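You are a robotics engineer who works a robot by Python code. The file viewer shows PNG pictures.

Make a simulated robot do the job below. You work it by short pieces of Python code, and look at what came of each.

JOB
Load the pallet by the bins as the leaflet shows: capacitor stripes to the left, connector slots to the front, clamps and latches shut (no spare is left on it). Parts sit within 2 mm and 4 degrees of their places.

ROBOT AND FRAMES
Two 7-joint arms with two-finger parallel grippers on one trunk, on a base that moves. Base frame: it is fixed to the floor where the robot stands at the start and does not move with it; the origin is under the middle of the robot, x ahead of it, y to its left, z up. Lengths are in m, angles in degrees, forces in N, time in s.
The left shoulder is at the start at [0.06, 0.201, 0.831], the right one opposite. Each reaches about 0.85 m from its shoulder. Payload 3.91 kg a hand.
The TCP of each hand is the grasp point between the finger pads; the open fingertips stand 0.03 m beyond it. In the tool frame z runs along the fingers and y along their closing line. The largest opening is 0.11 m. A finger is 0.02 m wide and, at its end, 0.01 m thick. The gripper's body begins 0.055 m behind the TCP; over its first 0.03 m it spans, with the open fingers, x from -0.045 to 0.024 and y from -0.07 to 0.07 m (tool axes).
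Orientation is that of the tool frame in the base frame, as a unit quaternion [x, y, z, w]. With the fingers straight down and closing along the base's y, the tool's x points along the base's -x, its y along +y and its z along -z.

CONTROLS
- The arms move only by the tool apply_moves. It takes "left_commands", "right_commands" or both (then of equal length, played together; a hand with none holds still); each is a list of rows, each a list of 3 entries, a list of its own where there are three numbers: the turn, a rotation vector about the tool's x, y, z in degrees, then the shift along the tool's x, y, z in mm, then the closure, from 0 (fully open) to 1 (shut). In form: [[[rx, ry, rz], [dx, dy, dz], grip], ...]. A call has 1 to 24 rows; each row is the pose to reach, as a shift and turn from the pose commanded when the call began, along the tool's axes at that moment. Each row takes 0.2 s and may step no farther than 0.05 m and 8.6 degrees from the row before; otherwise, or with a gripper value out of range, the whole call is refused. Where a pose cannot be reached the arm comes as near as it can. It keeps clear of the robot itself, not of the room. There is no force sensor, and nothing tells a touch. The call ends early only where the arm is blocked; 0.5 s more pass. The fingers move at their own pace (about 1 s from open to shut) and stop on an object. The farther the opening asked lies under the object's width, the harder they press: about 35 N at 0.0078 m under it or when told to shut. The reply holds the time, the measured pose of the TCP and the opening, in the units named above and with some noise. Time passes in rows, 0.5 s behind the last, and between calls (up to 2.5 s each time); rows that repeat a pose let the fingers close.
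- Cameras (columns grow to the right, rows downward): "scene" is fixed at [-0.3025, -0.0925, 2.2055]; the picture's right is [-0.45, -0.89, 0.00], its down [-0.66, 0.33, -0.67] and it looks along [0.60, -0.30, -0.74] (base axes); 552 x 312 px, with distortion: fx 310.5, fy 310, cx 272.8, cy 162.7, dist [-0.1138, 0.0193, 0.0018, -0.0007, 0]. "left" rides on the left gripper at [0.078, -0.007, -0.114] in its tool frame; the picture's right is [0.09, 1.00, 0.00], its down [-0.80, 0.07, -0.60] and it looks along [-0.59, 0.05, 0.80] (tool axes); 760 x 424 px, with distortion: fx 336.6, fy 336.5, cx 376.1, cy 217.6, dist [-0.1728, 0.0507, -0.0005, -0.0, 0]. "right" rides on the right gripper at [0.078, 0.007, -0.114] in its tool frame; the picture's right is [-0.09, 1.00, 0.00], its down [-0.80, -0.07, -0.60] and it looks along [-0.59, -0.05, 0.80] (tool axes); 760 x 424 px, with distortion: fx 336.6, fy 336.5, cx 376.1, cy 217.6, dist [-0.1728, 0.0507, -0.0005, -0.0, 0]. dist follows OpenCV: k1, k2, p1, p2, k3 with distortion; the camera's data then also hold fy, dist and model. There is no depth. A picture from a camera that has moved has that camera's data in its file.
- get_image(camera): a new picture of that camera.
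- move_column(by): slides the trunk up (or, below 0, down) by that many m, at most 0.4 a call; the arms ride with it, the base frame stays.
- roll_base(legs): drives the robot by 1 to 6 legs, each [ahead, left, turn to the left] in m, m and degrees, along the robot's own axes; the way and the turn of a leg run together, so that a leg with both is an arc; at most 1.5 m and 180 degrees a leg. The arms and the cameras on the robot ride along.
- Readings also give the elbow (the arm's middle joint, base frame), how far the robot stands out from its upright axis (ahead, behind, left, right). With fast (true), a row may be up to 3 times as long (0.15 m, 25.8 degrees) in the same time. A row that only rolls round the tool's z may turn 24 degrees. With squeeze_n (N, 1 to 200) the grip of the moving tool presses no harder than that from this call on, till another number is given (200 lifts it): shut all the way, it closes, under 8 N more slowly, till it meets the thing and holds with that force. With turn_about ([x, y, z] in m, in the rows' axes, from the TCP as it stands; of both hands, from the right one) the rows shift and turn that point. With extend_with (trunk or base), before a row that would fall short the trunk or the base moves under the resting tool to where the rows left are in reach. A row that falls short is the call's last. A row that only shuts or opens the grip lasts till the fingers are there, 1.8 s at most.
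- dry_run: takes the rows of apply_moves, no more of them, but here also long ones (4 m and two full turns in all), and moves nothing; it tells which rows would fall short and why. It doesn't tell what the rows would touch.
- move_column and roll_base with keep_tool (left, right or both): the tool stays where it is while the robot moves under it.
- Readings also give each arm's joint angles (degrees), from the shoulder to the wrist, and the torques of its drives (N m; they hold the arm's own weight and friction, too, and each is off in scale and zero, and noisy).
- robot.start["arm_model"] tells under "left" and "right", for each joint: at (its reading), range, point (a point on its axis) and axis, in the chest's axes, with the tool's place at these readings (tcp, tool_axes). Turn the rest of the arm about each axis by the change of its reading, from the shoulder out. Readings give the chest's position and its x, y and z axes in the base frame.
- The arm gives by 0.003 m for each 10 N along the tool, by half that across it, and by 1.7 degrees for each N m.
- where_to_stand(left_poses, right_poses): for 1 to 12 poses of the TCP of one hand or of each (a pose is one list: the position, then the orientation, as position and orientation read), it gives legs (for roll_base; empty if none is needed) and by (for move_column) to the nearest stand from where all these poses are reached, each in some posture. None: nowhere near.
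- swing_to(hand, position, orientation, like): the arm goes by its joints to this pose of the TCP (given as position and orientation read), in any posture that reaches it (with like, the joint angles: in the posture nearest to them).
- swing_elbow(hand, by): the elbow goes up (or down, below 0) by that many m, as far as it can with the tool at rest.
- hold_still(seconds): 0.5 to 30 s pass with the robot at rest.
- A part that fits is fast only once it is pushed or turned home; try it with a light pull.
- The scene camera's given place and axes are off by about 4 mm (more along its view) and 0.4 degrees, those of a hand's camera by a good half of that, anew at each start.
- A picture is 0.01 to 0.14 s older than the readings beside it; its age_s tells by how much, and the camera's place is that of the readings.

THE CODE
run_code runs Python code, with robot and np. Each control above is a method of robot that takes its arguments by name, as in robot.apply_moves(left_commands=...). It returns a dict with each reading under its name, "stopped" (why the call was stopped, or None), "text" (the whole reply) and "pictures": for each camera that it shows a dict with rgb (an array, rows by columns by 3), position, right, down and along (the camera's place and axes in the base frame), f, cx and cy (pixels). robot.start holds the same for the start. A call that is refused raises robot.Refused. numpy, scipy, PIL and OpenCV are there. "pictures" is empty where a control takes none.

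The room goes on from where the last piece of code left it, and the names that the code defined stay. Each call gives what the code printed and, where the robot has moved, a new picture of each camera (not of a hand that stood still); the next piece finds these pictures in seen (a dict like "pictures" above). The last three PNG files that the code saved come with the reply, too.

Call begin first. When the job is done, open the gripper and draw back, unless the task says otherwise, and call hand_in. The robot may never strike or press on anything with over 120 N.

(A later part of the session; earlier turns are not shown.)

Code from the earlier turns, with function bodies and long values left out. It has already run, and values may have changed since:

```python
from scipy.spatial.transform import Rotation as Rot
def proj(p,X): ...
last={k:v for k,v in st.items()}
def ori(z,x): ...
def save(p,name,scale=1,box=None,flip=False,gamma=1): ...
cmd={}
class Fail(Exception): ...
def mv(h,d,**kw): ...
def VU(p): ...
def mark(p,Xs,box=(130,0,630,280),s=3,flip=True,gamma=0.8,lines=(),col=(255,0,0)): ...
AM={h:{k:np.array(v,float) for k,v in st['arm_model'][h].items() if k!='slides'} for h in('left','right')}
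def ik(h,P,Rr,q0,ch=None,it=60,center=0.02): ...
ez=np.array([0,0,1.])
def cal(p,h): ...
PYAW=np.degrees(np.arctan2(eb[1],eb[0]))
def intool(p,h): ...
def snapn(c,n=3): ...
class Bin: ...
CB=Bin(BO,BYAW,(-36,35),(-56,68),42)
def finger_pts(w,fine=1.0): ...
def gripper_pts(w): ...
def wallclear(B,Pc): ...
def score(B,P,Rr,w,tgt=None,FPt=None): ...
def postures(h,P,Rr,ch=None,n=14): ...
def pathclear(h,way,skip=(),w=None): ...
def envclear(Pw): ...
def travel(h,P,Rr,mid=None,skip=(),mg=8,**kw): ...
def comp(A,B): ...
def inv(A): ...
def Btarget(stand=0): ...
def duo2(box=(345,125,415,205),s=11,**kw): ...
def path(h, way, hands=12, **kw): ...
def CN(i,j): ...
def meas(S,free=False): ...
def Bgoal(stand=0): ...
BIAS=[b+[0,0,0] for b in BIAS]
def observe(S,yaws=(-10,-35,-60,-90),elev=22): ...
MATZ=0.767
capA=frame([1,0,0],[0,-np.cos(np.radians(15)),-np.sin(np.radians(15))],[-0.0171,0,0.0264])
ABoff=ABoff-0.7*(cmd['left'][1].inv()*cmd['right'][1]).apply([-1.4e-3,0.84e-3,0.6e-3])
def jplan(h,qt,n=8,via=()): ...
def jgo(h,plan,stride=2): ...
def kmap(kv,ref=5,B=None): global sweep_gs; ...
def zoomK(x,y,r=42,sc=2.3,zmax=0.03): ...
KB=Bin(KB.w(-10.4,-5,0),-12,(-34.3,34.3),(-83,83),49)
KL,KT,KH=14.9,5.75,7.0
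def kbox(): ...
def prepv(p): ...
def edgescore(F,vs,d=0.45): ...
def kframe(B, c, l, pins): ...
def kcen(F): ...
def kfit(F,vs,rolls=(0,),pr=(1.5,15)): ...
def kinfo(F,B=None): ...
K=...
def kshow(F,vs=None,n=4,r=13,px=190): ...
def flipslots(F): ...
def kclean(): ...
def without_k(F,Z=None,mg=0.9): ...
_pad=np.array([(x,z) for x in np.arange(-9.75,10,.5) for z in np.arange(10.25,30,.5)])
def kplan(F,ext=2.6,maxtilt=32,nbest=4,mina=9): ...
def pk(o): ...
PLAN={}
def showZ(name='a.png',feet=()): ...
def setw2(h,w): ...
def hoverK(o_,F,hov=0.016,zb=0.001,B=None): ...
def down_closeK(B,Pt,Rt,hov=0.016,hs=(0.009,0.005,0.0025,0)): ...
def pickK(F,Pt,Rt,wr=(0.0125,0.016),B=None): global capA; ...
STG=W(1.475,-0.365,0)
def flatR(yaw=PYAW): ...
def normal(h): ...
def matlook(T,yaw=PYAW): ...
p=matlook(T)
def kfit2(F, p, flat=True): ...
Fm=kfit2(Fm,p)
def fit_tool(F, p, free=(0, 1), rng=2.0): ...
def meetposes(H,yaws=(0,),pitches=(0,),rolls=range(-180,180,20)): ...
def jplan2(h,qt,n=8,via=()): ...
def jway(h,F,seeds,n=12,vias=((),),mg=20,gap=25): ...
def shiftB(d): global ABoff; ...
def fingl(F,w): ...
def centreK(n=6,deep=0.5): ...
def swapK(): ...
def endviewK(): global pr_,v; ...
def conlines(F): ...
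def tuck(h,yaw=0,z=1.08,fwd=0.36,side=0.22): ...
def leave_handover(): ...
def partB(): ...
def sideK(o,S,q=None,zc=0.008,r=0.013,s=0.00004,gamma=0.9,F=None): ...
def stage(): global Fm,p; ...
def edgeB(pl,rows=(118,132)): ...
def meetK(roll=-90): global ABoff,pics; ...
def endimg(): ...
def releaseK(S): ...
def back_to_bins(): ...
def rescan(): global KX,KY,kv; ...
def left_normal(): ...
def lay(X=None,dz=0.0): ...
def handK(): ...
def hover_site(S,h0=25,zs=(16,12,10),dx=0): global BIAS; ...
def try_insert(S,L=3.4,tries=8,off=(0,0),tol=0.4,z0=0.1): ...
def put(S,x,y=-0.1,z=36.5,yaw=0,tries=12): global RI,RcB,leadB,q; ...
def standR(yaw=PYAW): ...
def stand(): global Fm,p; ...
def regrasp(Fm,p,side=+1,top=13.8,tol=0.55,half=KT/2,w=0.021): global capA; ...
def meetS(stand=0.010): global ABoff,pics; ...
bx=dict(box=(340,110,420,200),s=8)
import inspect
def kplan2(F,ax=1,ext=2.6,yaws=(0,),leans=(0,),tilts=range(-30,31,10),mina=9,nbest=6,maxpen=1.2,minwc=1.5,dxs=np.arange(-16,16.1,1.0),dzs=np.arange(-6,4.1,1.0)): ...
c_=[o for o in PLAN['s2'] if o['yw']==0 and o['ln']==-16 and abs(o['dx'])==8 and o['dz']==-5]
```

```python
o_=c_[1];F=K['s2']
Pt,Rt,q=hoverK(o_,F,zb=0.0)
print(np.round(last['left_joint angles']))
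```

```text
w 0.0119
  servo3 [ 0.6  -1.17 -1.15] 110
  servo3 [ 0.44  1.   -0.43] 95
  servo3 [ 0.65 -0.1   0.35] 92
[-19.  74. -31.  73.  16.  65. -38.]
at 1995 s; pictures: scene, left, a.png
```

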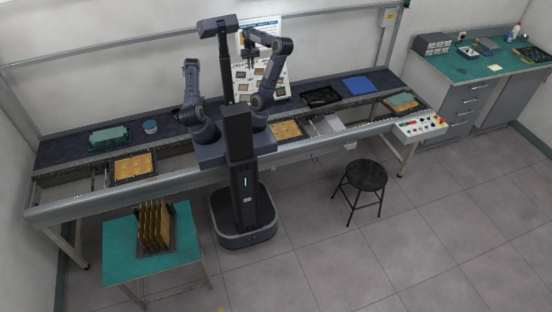

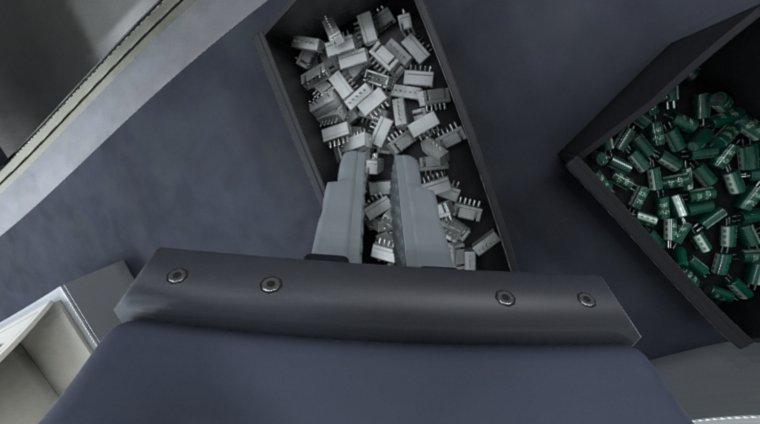

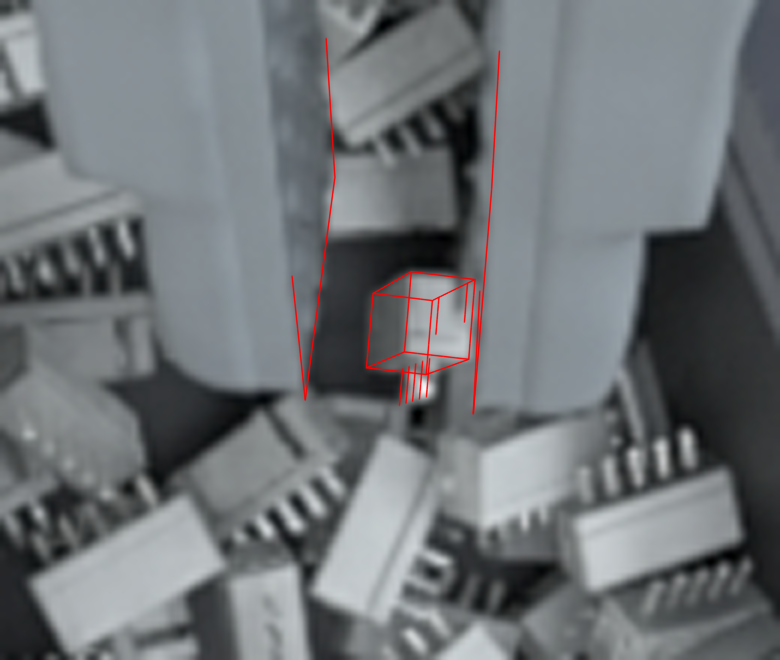

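```python
Ft=comp(inv((Pt,Rt)),F)
cs=np.array([(x,y,z) for x in(-KL/2,KL/2) for y in(-KT/2,KT/2) for z in(0,KH)])*1e-3
T_=(Ft[0]+Ft[1].apply(cs))*1e3;print(T_.round(1))
sh=np.sign(T_[:4,1].mean())*0.0005
Pt2=Pt+Rt.apply([0,sh,0])
ok=pickK(F,Pt2,Rt,wr=(0.004,0.0075));print(ok)
```

```text
[[ -8.6   0.7  26.3]
 [ -2.    0.7  28.7]
 [ -9.1  -4.8  27.8]
 [ -2.5  -4.8  30.2]
 [-13.5   4.8  39.8]
 [ -6.9   4.8  42.2]
 [-14.   -0.7  41.3]
 [ -7.4  -0.7  43.7]]
  servo3 [1.08 0.12 0.49] 92
  servo3 [-0.29 -0.51 -0.26] 87
  servo3 [ 0.09 -0.11  0.11] 82
  servo3 [-0.6  -0.35 -0.39] 83
  servo3 [-0.33  0.09 -1.49] 82
  servo3 [-0.32 -0.1  -1.02] 81
w 0.0049
0.0049
True
at 2002 s; pictures: scene, left, a.png
```

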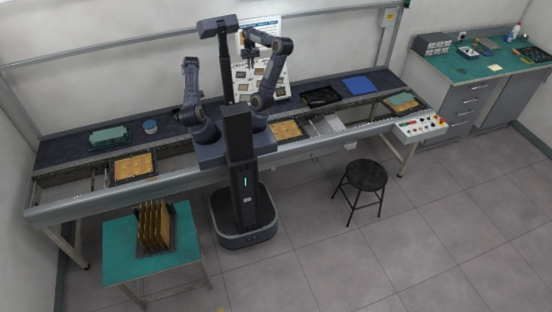

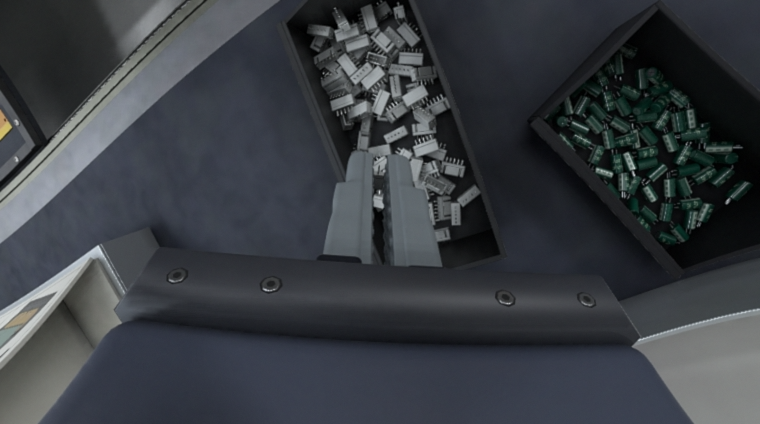

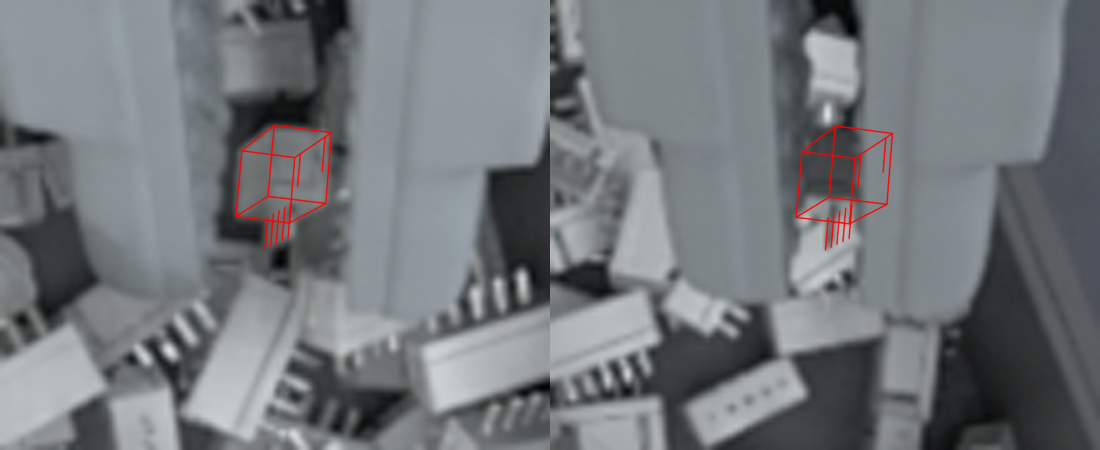

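```python
yk=capA[1].apply([0,1,0]);t_=np.array([0,np.sign(yk[1]),0]);rv=np.cross(yk,t_);dR=Rot.from_rotvec(rv/np.linalg.norm(rv)*np.arccos(yk@t_))
piv=capA[0]+capA[1].apply([-KL/2e3*np.sign(capA[1].apply([1,0,0])[2])*0.8,0,KH/2e3])
Rn=dR*capA[1];Pn=piv+dR.apply(capA[0]-piv);Pn[1]=0;capA=(Pn,Rn);print(Pn*1e3,Rn.as_matrix().round(2))
mv('left',[0,0,0.05])
Rr=standR();T=np.r_[STG[:2],MATZ+KL/2e3];P=T-Rr.apply(kcen(capA))
travel('left',P+[0,0,0.05],Rr,mid=[*P[:2],0.92]);print(last['left_width'],Rr.apply([0,0,1]))
pl=snapn('left',5)
save(np.hstack([mark(intool(pl,'left'),[],box=(355,130,405,195),s=10,gamma=0.7,lines=L) for L in(conlines(capA),[])]),'a.png')
```

```text
[-11.6027   0.      34.9142] [[-0.34 -0.    0.94]
 [ 0.   -1.   -0.  ]
 [ 0.94  0.    0.34]]
0.0049 [-0.336   0.0449 -0.9408]
at 2005 s; pictures: scene, left, a.png
```

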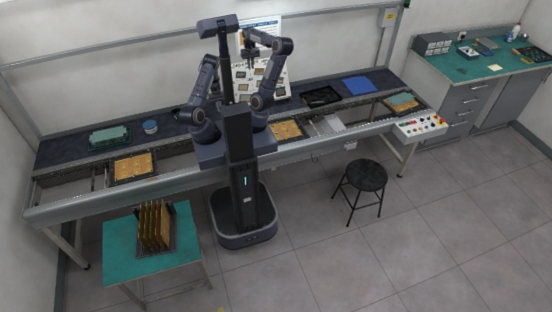

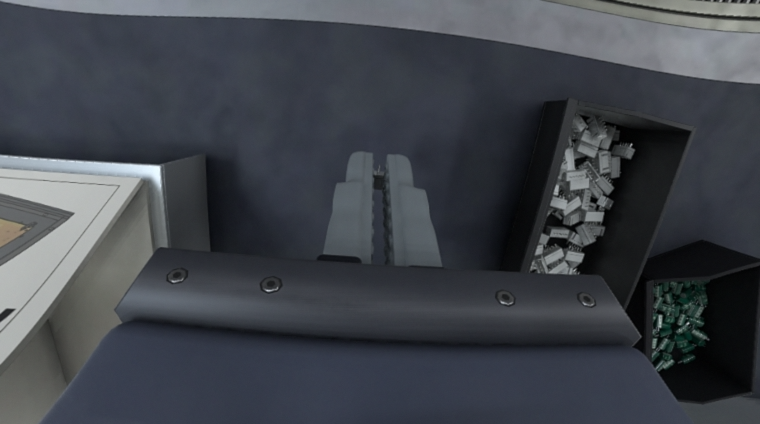

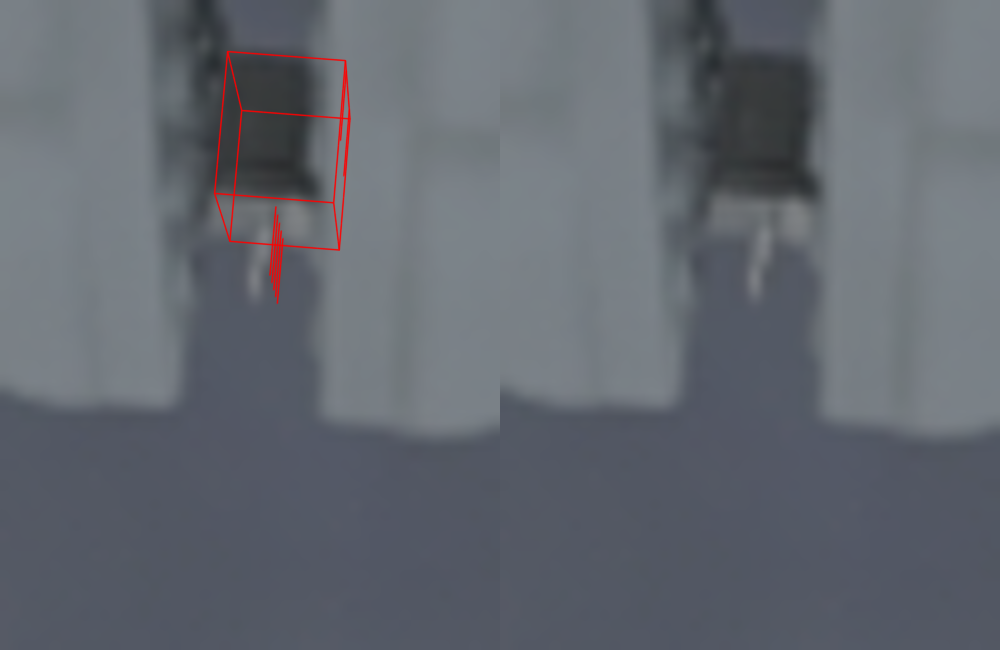

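```python
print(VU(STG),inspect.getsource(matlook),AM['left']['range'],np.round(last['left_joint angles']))
for yw in(0,60,90,120,180,-120,-90,-60):
    Rr=standR(PYAW+yw);T=np.r_[STG[:2],MATZ+KL/2e3];P=T-Rr.apply(kcen(capA));Fx=comp((P,Rr),capA);zt=-Fx[1].apply([0,0,1]);R2=ori(-ez,zt);P2=T+[0,0,0.022]
    a=ik('left',P,Rr,np.array(last['left_joint angles']));b=ik('left',P2,R2,np.array(last['left_joint angles']))
    print(yw,np.round(a[0]),round(a[1],4),round(min(pathclear('left',[(P,Rr)]).values())),'|',np.round(b[0]),round(b[1],4),round(min(pathclear('left',[(P2,R2)]).values())))
```

```text
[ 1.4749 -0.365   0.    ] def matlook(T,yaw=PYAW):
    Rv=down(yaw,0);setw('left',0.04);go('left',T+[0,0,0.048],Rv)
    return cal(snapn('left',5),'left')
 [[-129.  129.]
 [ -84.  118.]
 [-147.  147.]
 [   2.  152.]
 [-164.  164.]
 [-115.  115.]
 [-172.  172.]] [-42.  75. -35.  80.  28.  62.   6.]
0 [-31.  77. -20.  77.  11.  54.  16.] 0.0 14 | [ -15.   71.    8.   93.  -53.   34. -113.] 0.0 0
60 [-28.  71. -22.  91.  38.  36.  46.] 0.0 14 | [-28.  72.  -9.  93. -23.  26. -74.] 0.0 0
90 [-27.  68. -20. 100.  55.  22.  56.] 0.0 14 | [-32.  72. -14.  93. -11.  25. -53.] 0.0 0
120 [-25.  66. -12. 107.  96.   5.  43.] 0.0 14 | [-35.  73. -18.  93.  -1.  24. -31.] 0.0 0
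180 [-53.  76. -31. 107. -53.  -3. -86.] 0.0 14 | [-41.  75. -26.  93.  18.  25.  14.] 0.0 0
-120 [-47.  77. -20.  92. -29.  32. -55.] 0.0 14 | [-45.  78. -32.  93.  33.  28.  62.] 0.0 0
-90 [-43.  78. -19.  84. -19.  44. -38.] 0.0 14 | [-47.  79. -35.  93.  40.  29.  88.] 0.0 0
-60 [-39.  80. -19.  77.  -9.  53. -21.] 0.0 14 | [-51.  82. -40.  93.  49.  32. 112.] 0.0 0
at 2005 s; pictures: none, as the robot has not moved
```

```python
src=inspect.getsource(stand).replace('def stand():','def stand(yaw=PYAW):').replace('standR()','standR(yaw)').replace("    mv('left',[0,0,0.05])\n","    if cmd['left'][0][2]<0.87: mv('left',[0,0,0.04])\n")
exec(src);stand_src=src
for yw in (-120,-135):
    Rr=standR(PYAW+yw);P=T-Rr.apply(kcen(capA));Fx=comp((P,Rr),capA);zt=-Fx[1].apply([0,0,1]);R2=ori(-ez,zt)
    print({k:round(v) for k,v in pathclear('left',[(P,Rr)]).items()},{k:round(v) for k,v in pathclear('left',[(T+[0,0,0.03],R2)]).items()})
stand(PYAW-135)
```

```text
{'wall': 115, 'jar': 393, 'leaflet': 33, 'table': 14, 'CB': 156, 'KB': 86} {'wall': 120, 'jar': 383, 'leaflet': 40, 'table': 8, 'CB': 137, 'KB': 72}
{'wall': 115, 'jar': 393, 'leaflet': 34, 'table': 14, 'CB': 155, 'KB': 85} {'wall': 121, 'jar': 383, 'leaflet': 57, 'table': 8, 'CB': 134, 'KB': 68}
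0.0049
fit [2.38 1.08 1.19] 0.87
at 2021 s; pictures: scene, left, b.png
```

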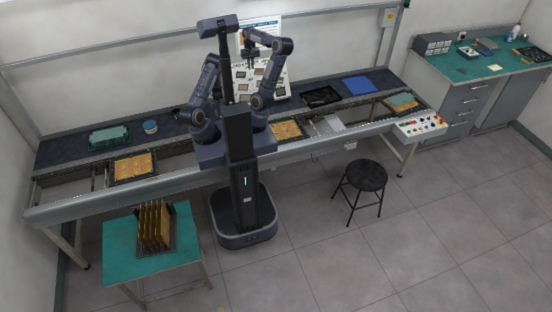

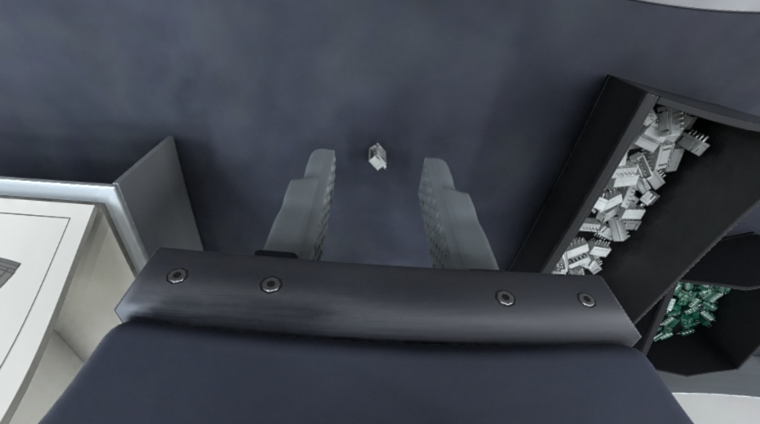

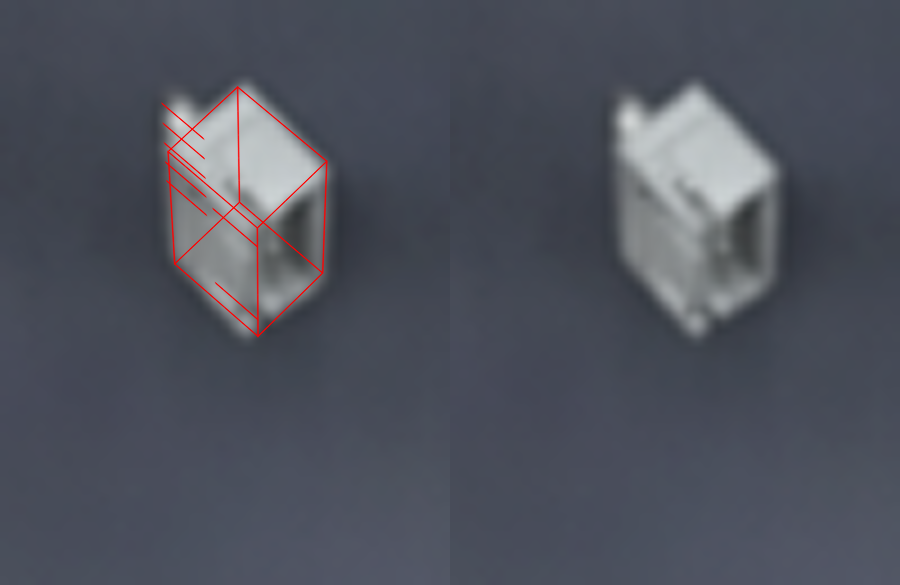

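```python
regrasp(Fm,p,top=14.4,half=KL/2,w=0.014)
print(capA[1].as_matrix().round(2))
```

```text
off [0.95 1.36 0.91] 0.93
off [0.18 0.06 1.12] 0.95
w 0.0002 0.0002 held [-0.57  0.96 -0.17] 0.71
[14.0101  0.     22.1   ]
[[-0. -0. -1.]
 [-0.  1. -0.]
 [ 1.  0. -0.]]
at 2030 s; pictures: scene, left, a.png
```

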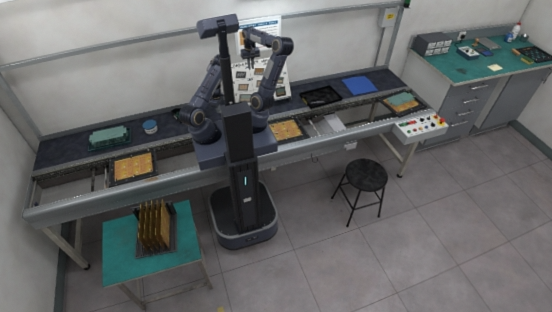

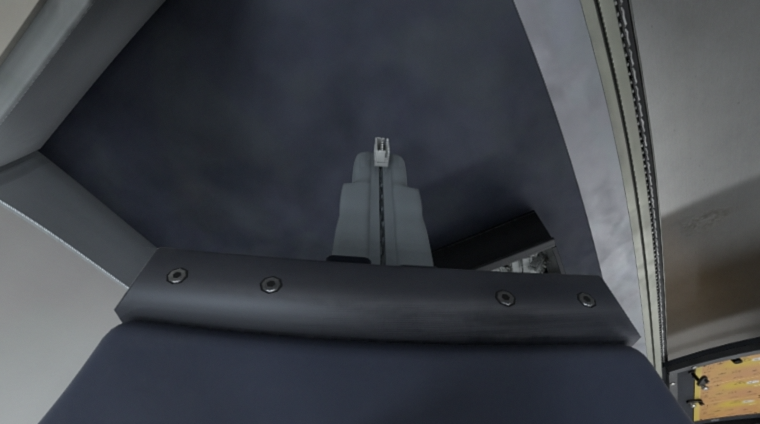

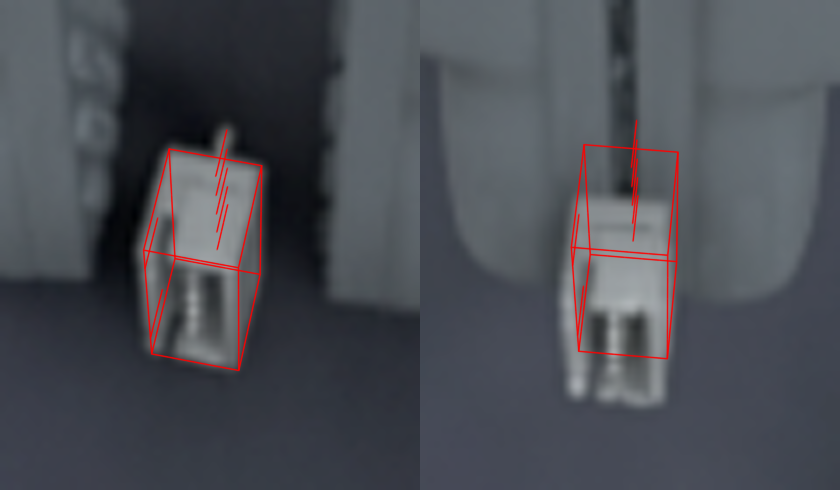

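```python
pl=snapn('left',6);FA0=(np.array([0.0175,0,0.0221]),capA[1])
F_,x,s=fit_tool(FA0,pl,rng=2);print(x.round(2),s,F_[0]*1e3,pl['w'])
save(np.hstack([mark(intool(pl,'left'),[],box=(355,125,405,185),s=10,gamma=0.8,lines=L) for L in(conlines(F_),[])]),'a.png')
```

```text
[-0.17  0.05 -0.03] 0.9487058851453993 [17.3324  0.0382 22.1   ] 0.0002
at 2030 s; pictures: a.png
```

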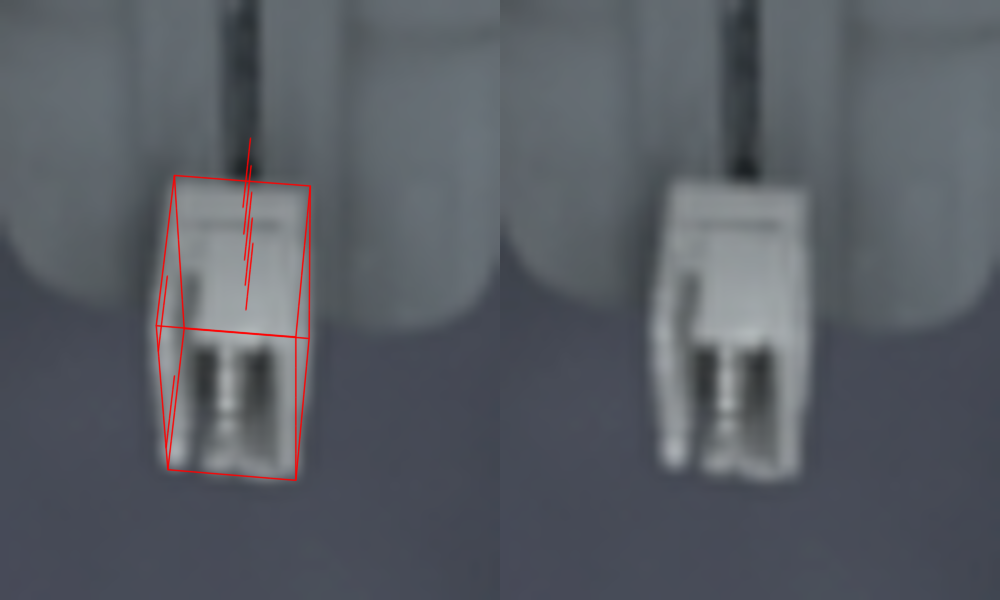

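```python
capA=(np.array([0.01733,0,0.0221]),capA[1]);capB=(np.array([0.0095,0,0.025]),Rot.identity())
ABS=ABoff.copy();print(ABS*1e3)
meetS()
r_=duo2(partlines=conlines,**bx);print(last['left_width'],last['right_width'])
```

```text
[-0.328  -1.2304 -0.9776]
0.0002 0.0127
at 2042 s; pictures: scene, right, left, a.png
```

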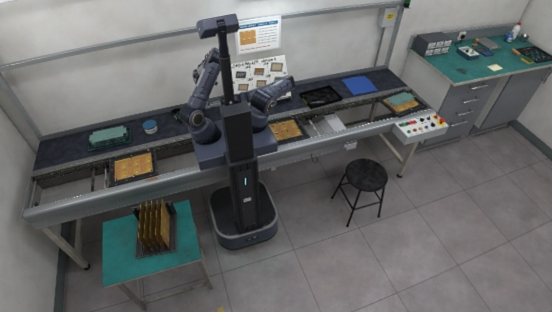

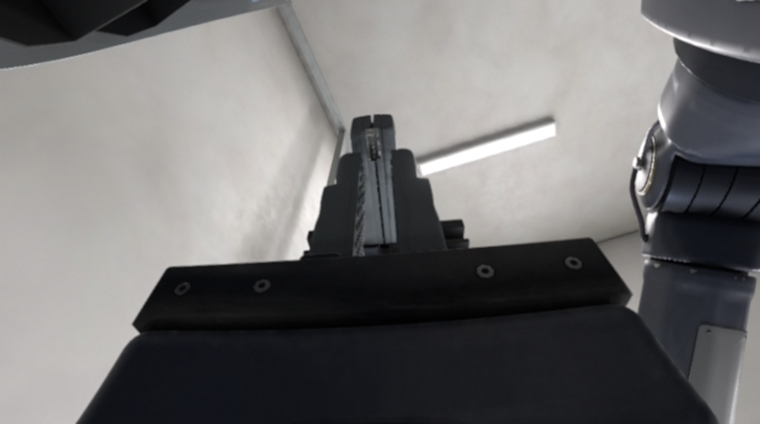

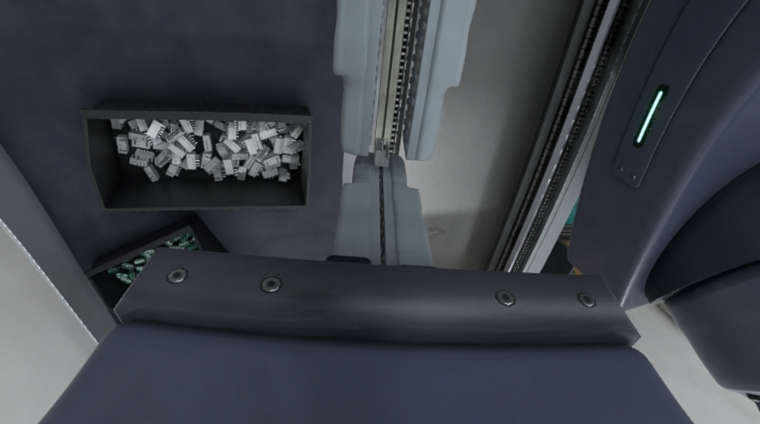

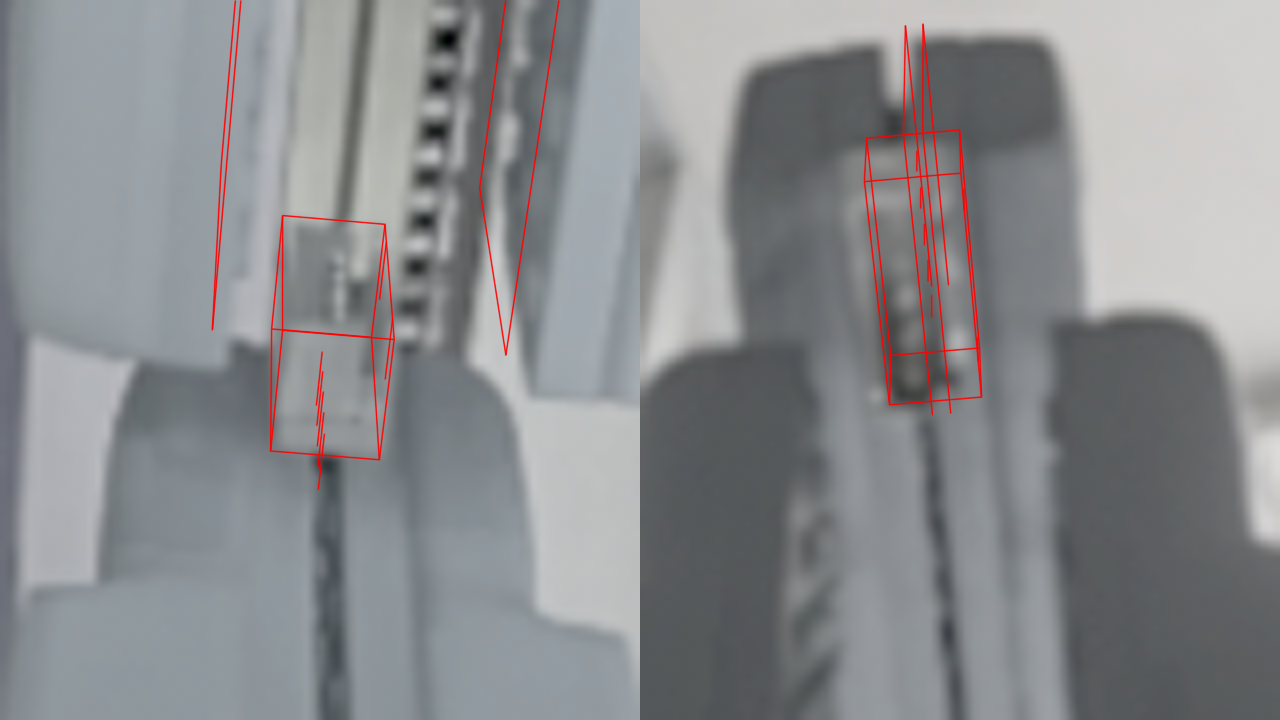

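```python
shiftB([0,-0.8,-1.5])
path('right',[Bgoal(0.003)],hands=None,free=False,chk=False,step=0.004)
r_=duo2(partlines=conlines,**bx)
```

```text
at 2043 s; pictures: scene, right, a.png
```

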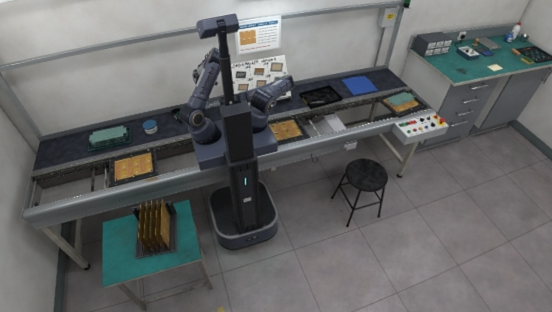

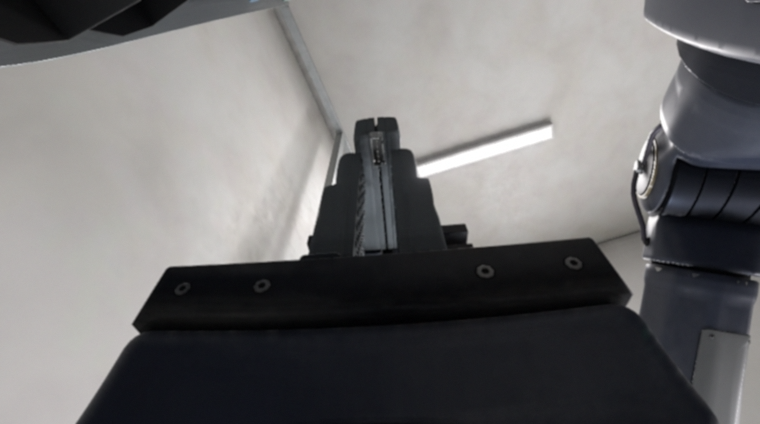

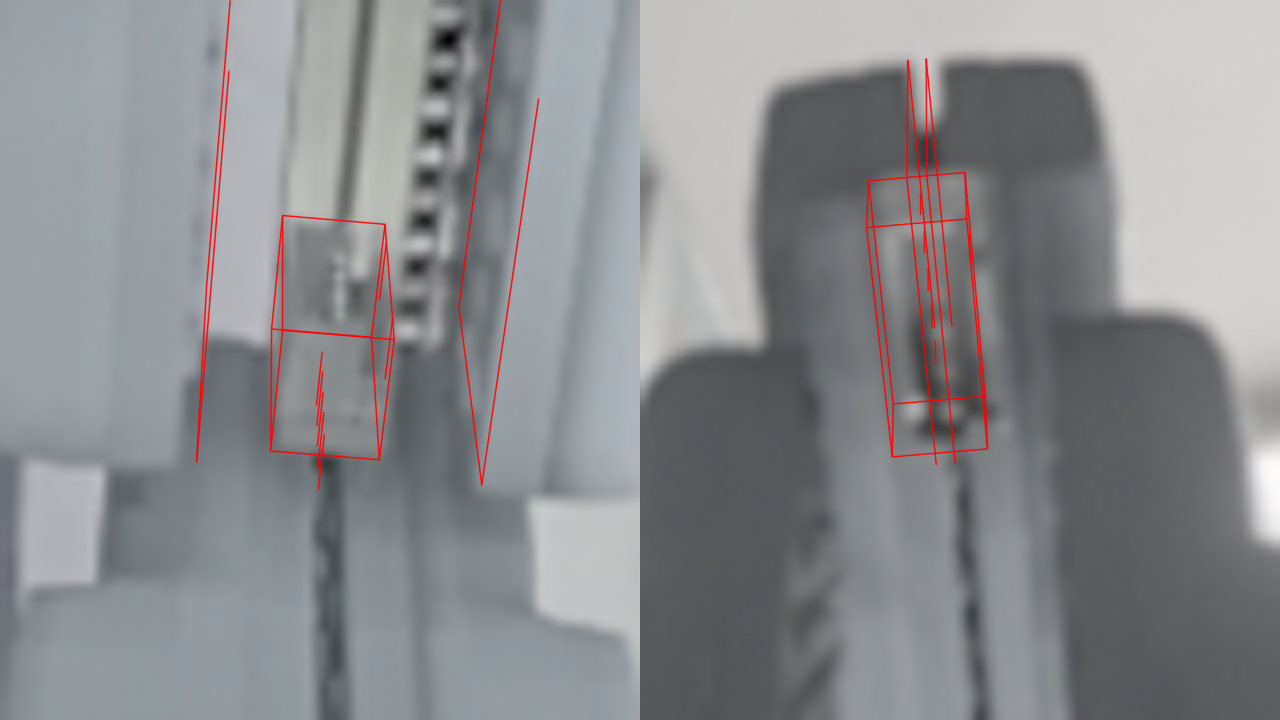

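```python
def gapy():
    pr=snapn('right',4);pt=intool(pr,'right');AB=comp(inv(cmd['left']),cmd['right']);BA_=inv((AB[0]+ABoff,AB[1]))
    X=BA_[0]+BA_[1].apply([0.009,0,0.0285]);X[1]=0;u,v_=proj(pt,[X])[0];g=pr['rgb'].astype(float).mean(2)
    r0=int(round(v_))+1;row=g[r0:r0+3].mean(0);cs=np.arange(int(u)-6,int(u)+8);w=np.clip(row[cs]-np.median(row[cs])-10,0,None);uc=(w*cs).sum()/w.sum()
    X2=X+[0,0.001,0];return (uc-u+0.35)/(proj(pt,[X2])[0][0]-u)
print(gapy())
shiftB([0,0.4,0]);path('right',[Bgoal(0.0)],hands=None,free=False,chk=False,step=0.002)
for i in range(6):
    y_=gapy();print('y',round(y_,2))
    if abs(y_)<0.25: break
    shiftB([0,y_*0.6,0]);path('right',[Bgoal(0.002),Bgoal(0.0)],hands=None,free=False,chk=False,step=0.002)
r_=duo2(partlines=conlines,**bx)
```

```text
code237:4: RuntimeWarning: invalid value encountered in scalar divide
  r0=int(round(v_))+1;row=g[r0:r0+3].mean(0);cs=np.arange(int(u)-6,int(u)+8);w=np.clip(row[cs]-np.median(row[cs])-10,0,None);uc=(w*cs).sum()/w.sum()
nan
y nan
Traceback (most recent call last):
  File "code237", line 11, in <module>
    shiftB([0,y_*0.6,0]);path('right',[Bgoal(0.002),Bgoal(0.0)],hands=None,free=False,chk=False,step=0.002)
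                         ~~~~^^^^^^^^^^^^^^^^^^^^^^^^^^^^^^^^^^^^^^^^^^^^^^^^^^^^^^^^^^^^^^^^^^^^^^^^^^^^^^
  File "code92", line 16, in path
    return _path(h,way,**kw)
  File "code20", line 31, in path
    poses=mkrows(h,way,step,astep,grip[h])
  File "code20", line 14, in mkrows
    rv=(ra.inv()*rb).as_rotvec(); n=max(1,int(np.ceil(np.linalg.norm(pb-pa)/step)),int(np.ceil(np.degrees(np.linalg.norm(rv))/astep)))
                                          ~~~^^^^^^^^^^^^^^^^^^^^^^^^^^^^^^^^^^^^^
ValueError: cannot convert float NaN to integer
at 2043 s; pictures: scene
```

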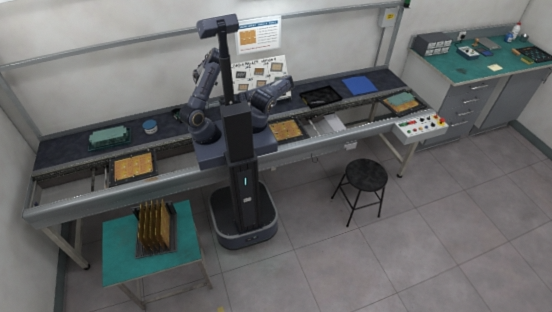

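```python
ABoff=cmd['left'][1].inv().apply(Btarget(0)[0]-cmd['right'][0]);print(ABoff*1e3)
def gapy():
    pr=snapn('right',4);pt=intool(pr,'right');AB=comp(inv(cmd['left']),cmd['right']);BA_=inv((AB[0]+ABoff,AB[1]))
    X=BA_[0]+BA_[1].apply([-0.007,0,0.0295]);X[1]=0;u,v_=proj(pt,[X])[0];g=pr['rgb'].astype(float).mean(2)
    r0=int(round(v_));row=g[r0:r0+3].mean(0);cs=np.arange(int(u)-6,int(u)+8);w=np.clip(row[cs]-np.median(row[cs])-10,0,None)
    if w.sum()<30: raise Fail('no gap')
    uc=(w*cs).sum()/w.sum();X2=X+[0,0.001,0];return (uc-u+0.35)/(proj(pt,[X2])[0][0]-u)
print(gapy())
r_=duo2(partlines=conlines,**bx)
```

```text
[-1.8294 -0.8329 -0.9782]
0.9438626613059271
at 2043 s; pictures: a.png
```

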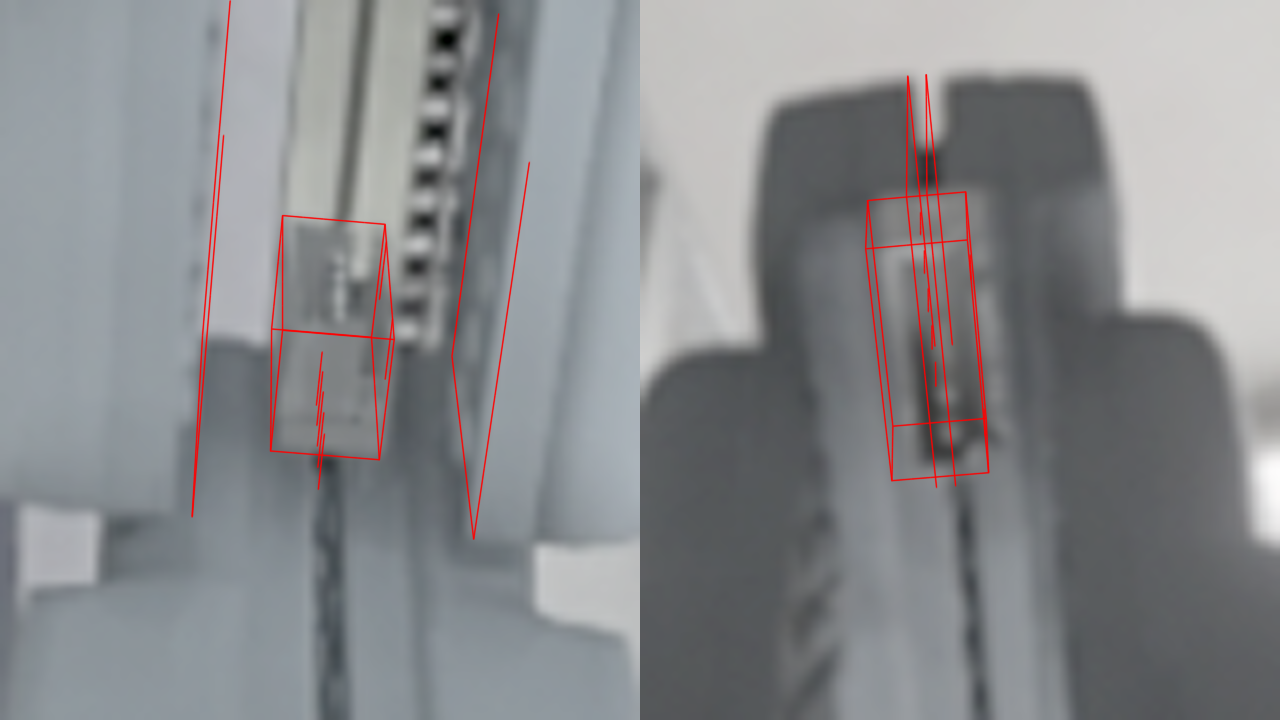

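```python
for i in range(8):
    y_=gapy();print('y',round(y_,2))
    if abs(y_)<0.25: break
    shiftB([0,y_*0.6,0]);path('right',[Bgoal(0.002),Bgoal(0.0)],hands=None,free=False,chk=False,step=0.002)
r_=duo2(partlines=conlines,**bx)
```

```text
y 0.94
y 0.66
y -0.14
at 2046 s; pictures: scene, a.png
```

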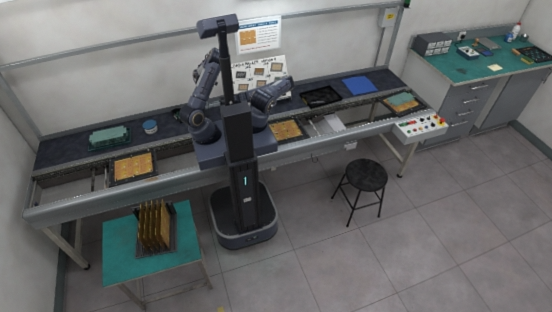

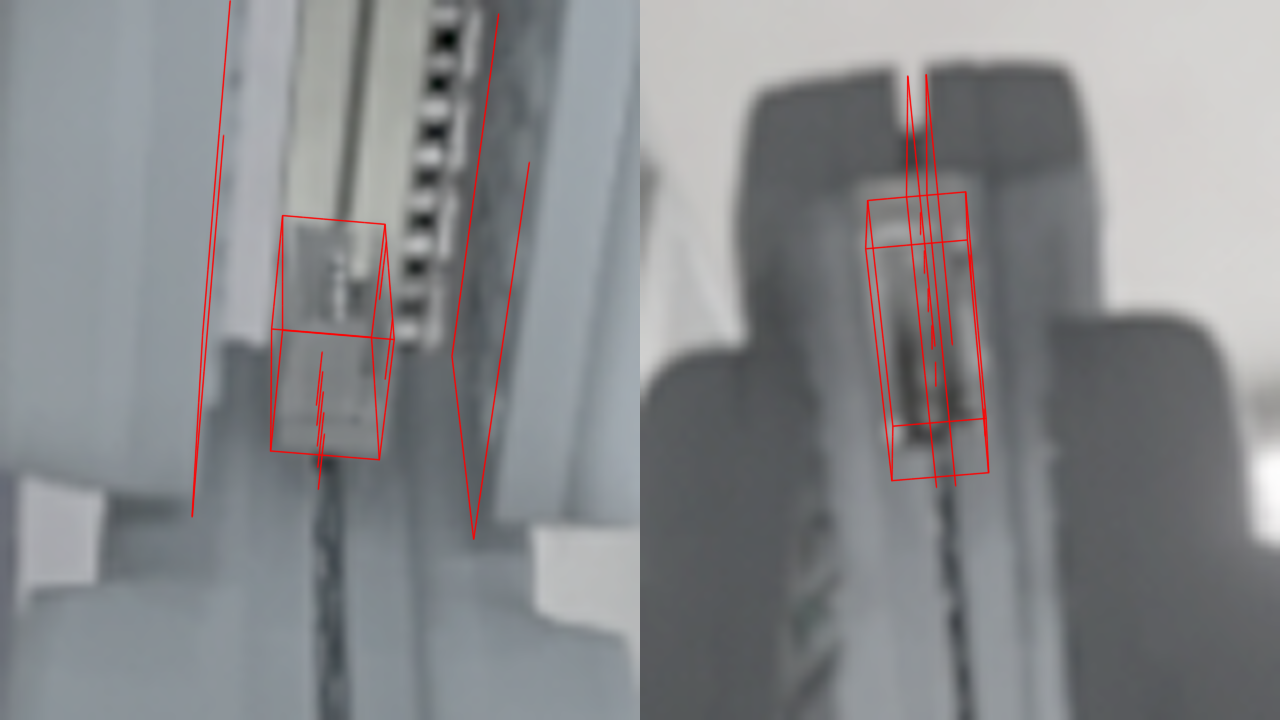

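```python
if swapK(): endviewK()
```

```text
right 0.0049
0.0049
at 2055 s; pictures: scene, right, left, a.png
```

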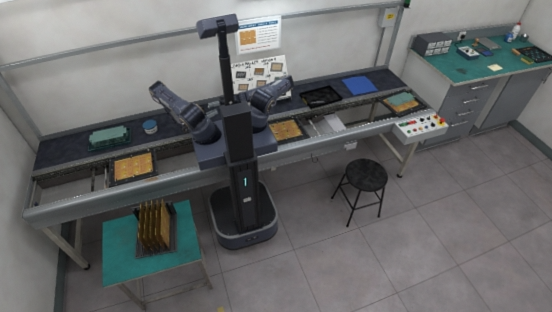

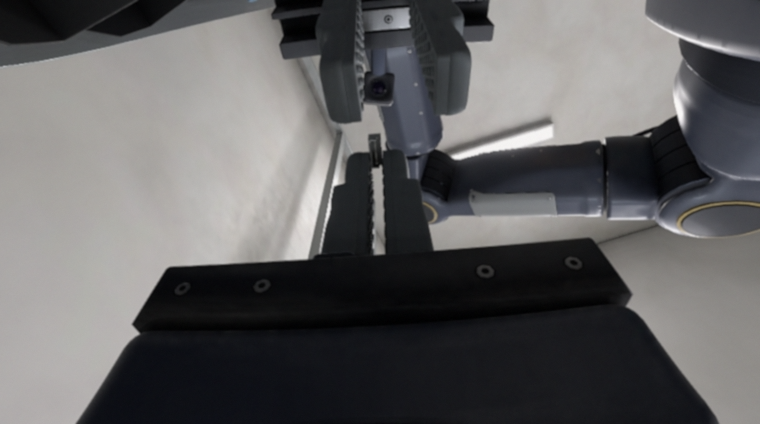

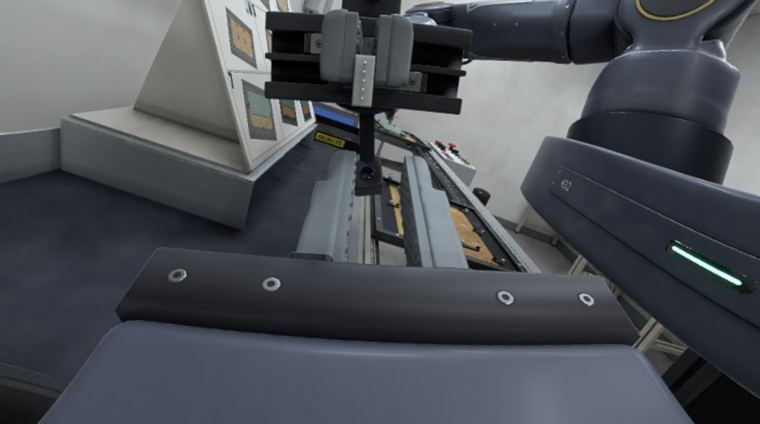

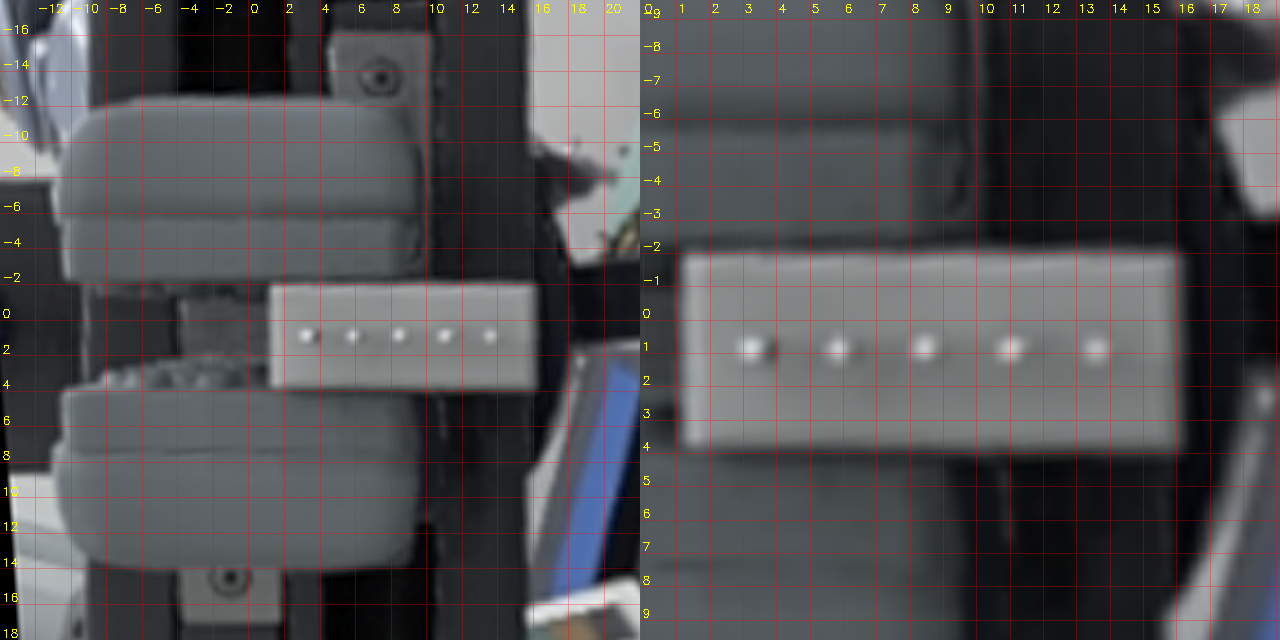

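```python
ok=put(CN(1,1),9.4,y=-0.1,z=36.5,yaw=0);print(ok)
```

```text
0.0049
arrive [-1.43 -1.06 24.98] [ 0.04 -0.04 -0.04] 33
[-1.05  0.34  2.74] [ 0.01 -0.01  0.02] 28
touch [-0.54  1.78 -0.86]
down [ 0.73 -0.39 -0.87] [-0.09 -0.05  0.02]
down [ 0.13  0.17 -1.05] [-0.11  0.    0.01]
   on [-0.2   0.23 -1.58]
down [ 0.46 -0.12 -1.45] [-0.07  0.03  0.05]
   on [ 0.4   0.36 -1.72]
down [ 0.16 -0.37 -1.41] [-0.07 -0.04 -0.02]
   on [-0.06  0.02 -2.02]
down [-0.21  0.15 -2.31] [-0.09 -0.01 -0.09]
   on [-0.16  0.24 -2.32]
   seat [-0.62  0.22 -2.52] [-0.15 -0.07 -0.05]
False
at 2095 s; pictures: scene, right, left, b.png
```

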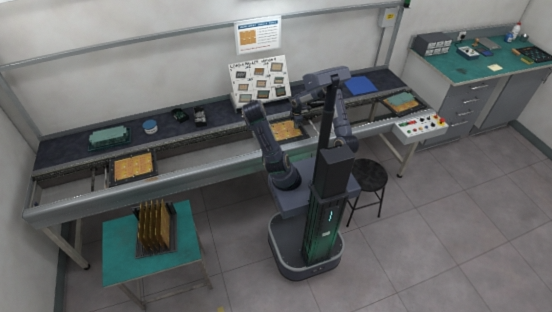

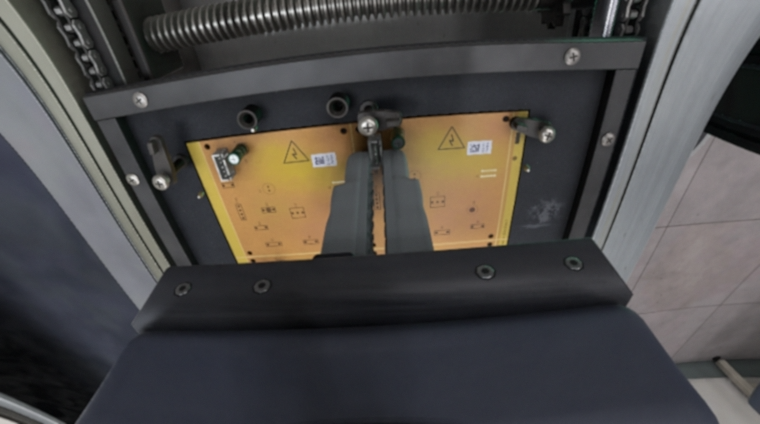

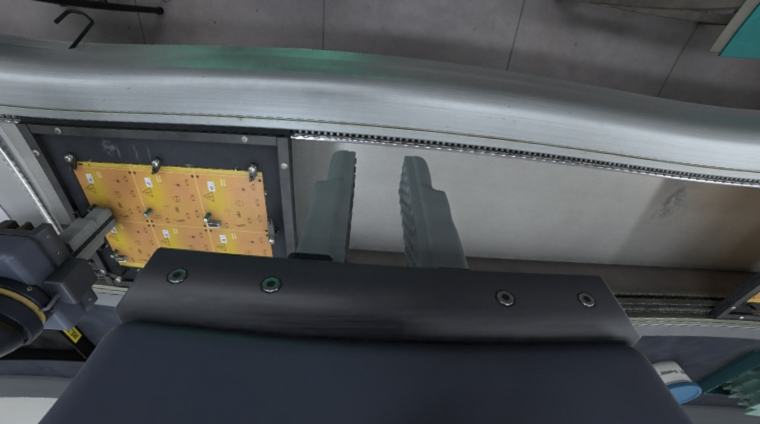

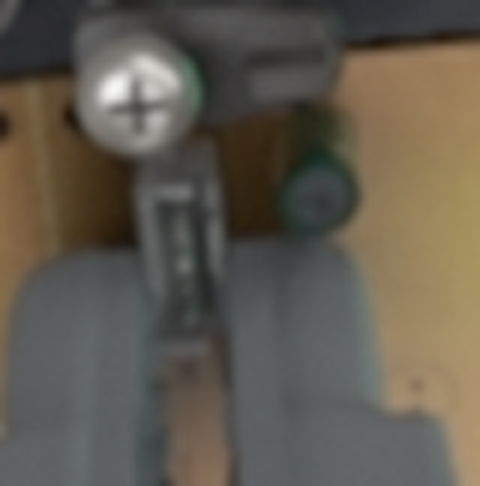

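```python
print(meas(CN(1,1))[0],BIAS)
```

```text
[-0.6172  0.2225 -2.5233] [array([-0.4718,  0.0331,  0.3272]), array([ 0.1633, -0.4329,  1.7439]), array([-0.4013, -0.4481,  1.242 ]), array([ 0.4693, -0.728 ,  1.4295]), array([ 0.1508, -0.9478,  0.7017]), array([ 0.1317, -0.1656,  0.8251]), array([ 0.3579, -0.5267,  1.945 ]), array([ 0.3759, -0.9537,  1.8745]), array([ 0.8732, -0.6429,  1.3731]), array([ 0.2835, -0.4813,  1.0477]), array([ 0.4435, -0.9662,  2.1347]), array([ 0.4449, -0.2663,  2.0984]), array([-0.5015, -0.3701,  1.4588]), array([ 0.1022, -0.5445,  1.4442]), array([ 0.7143, -1.1209,  1.8536]), array([ 0.6923, -0.0599,  1.7463]), array([ 0.1566, -0.6324,  1.0235])]
at 2095 s; pictures: none, as the robot has not moved
```

```python
S=CN(1,1);pn=snapn('right',5)
A=np.hstack([mark(intool(p_,'right'),[],box=(355,122,397,178),s=12,gamma=0.7,flip=False,lines=conlines((np.array([0.0094,0,0.0261]),Rot.identity()))) for p_ in(pr_,pn)]);save(A,'b.png')
print(observe(S,yaws=(-35,-60,-10,-90)))
o=cal(snapn('left',5),'left');e,Rm,q=meas(S);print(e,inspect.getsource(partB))
```

```text
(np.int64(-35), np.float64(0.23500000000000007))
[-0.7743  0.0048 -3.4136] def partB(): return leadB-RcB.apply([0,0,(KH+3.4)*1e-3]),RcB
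at 2101 s; pictures: scene, left, b.png
```

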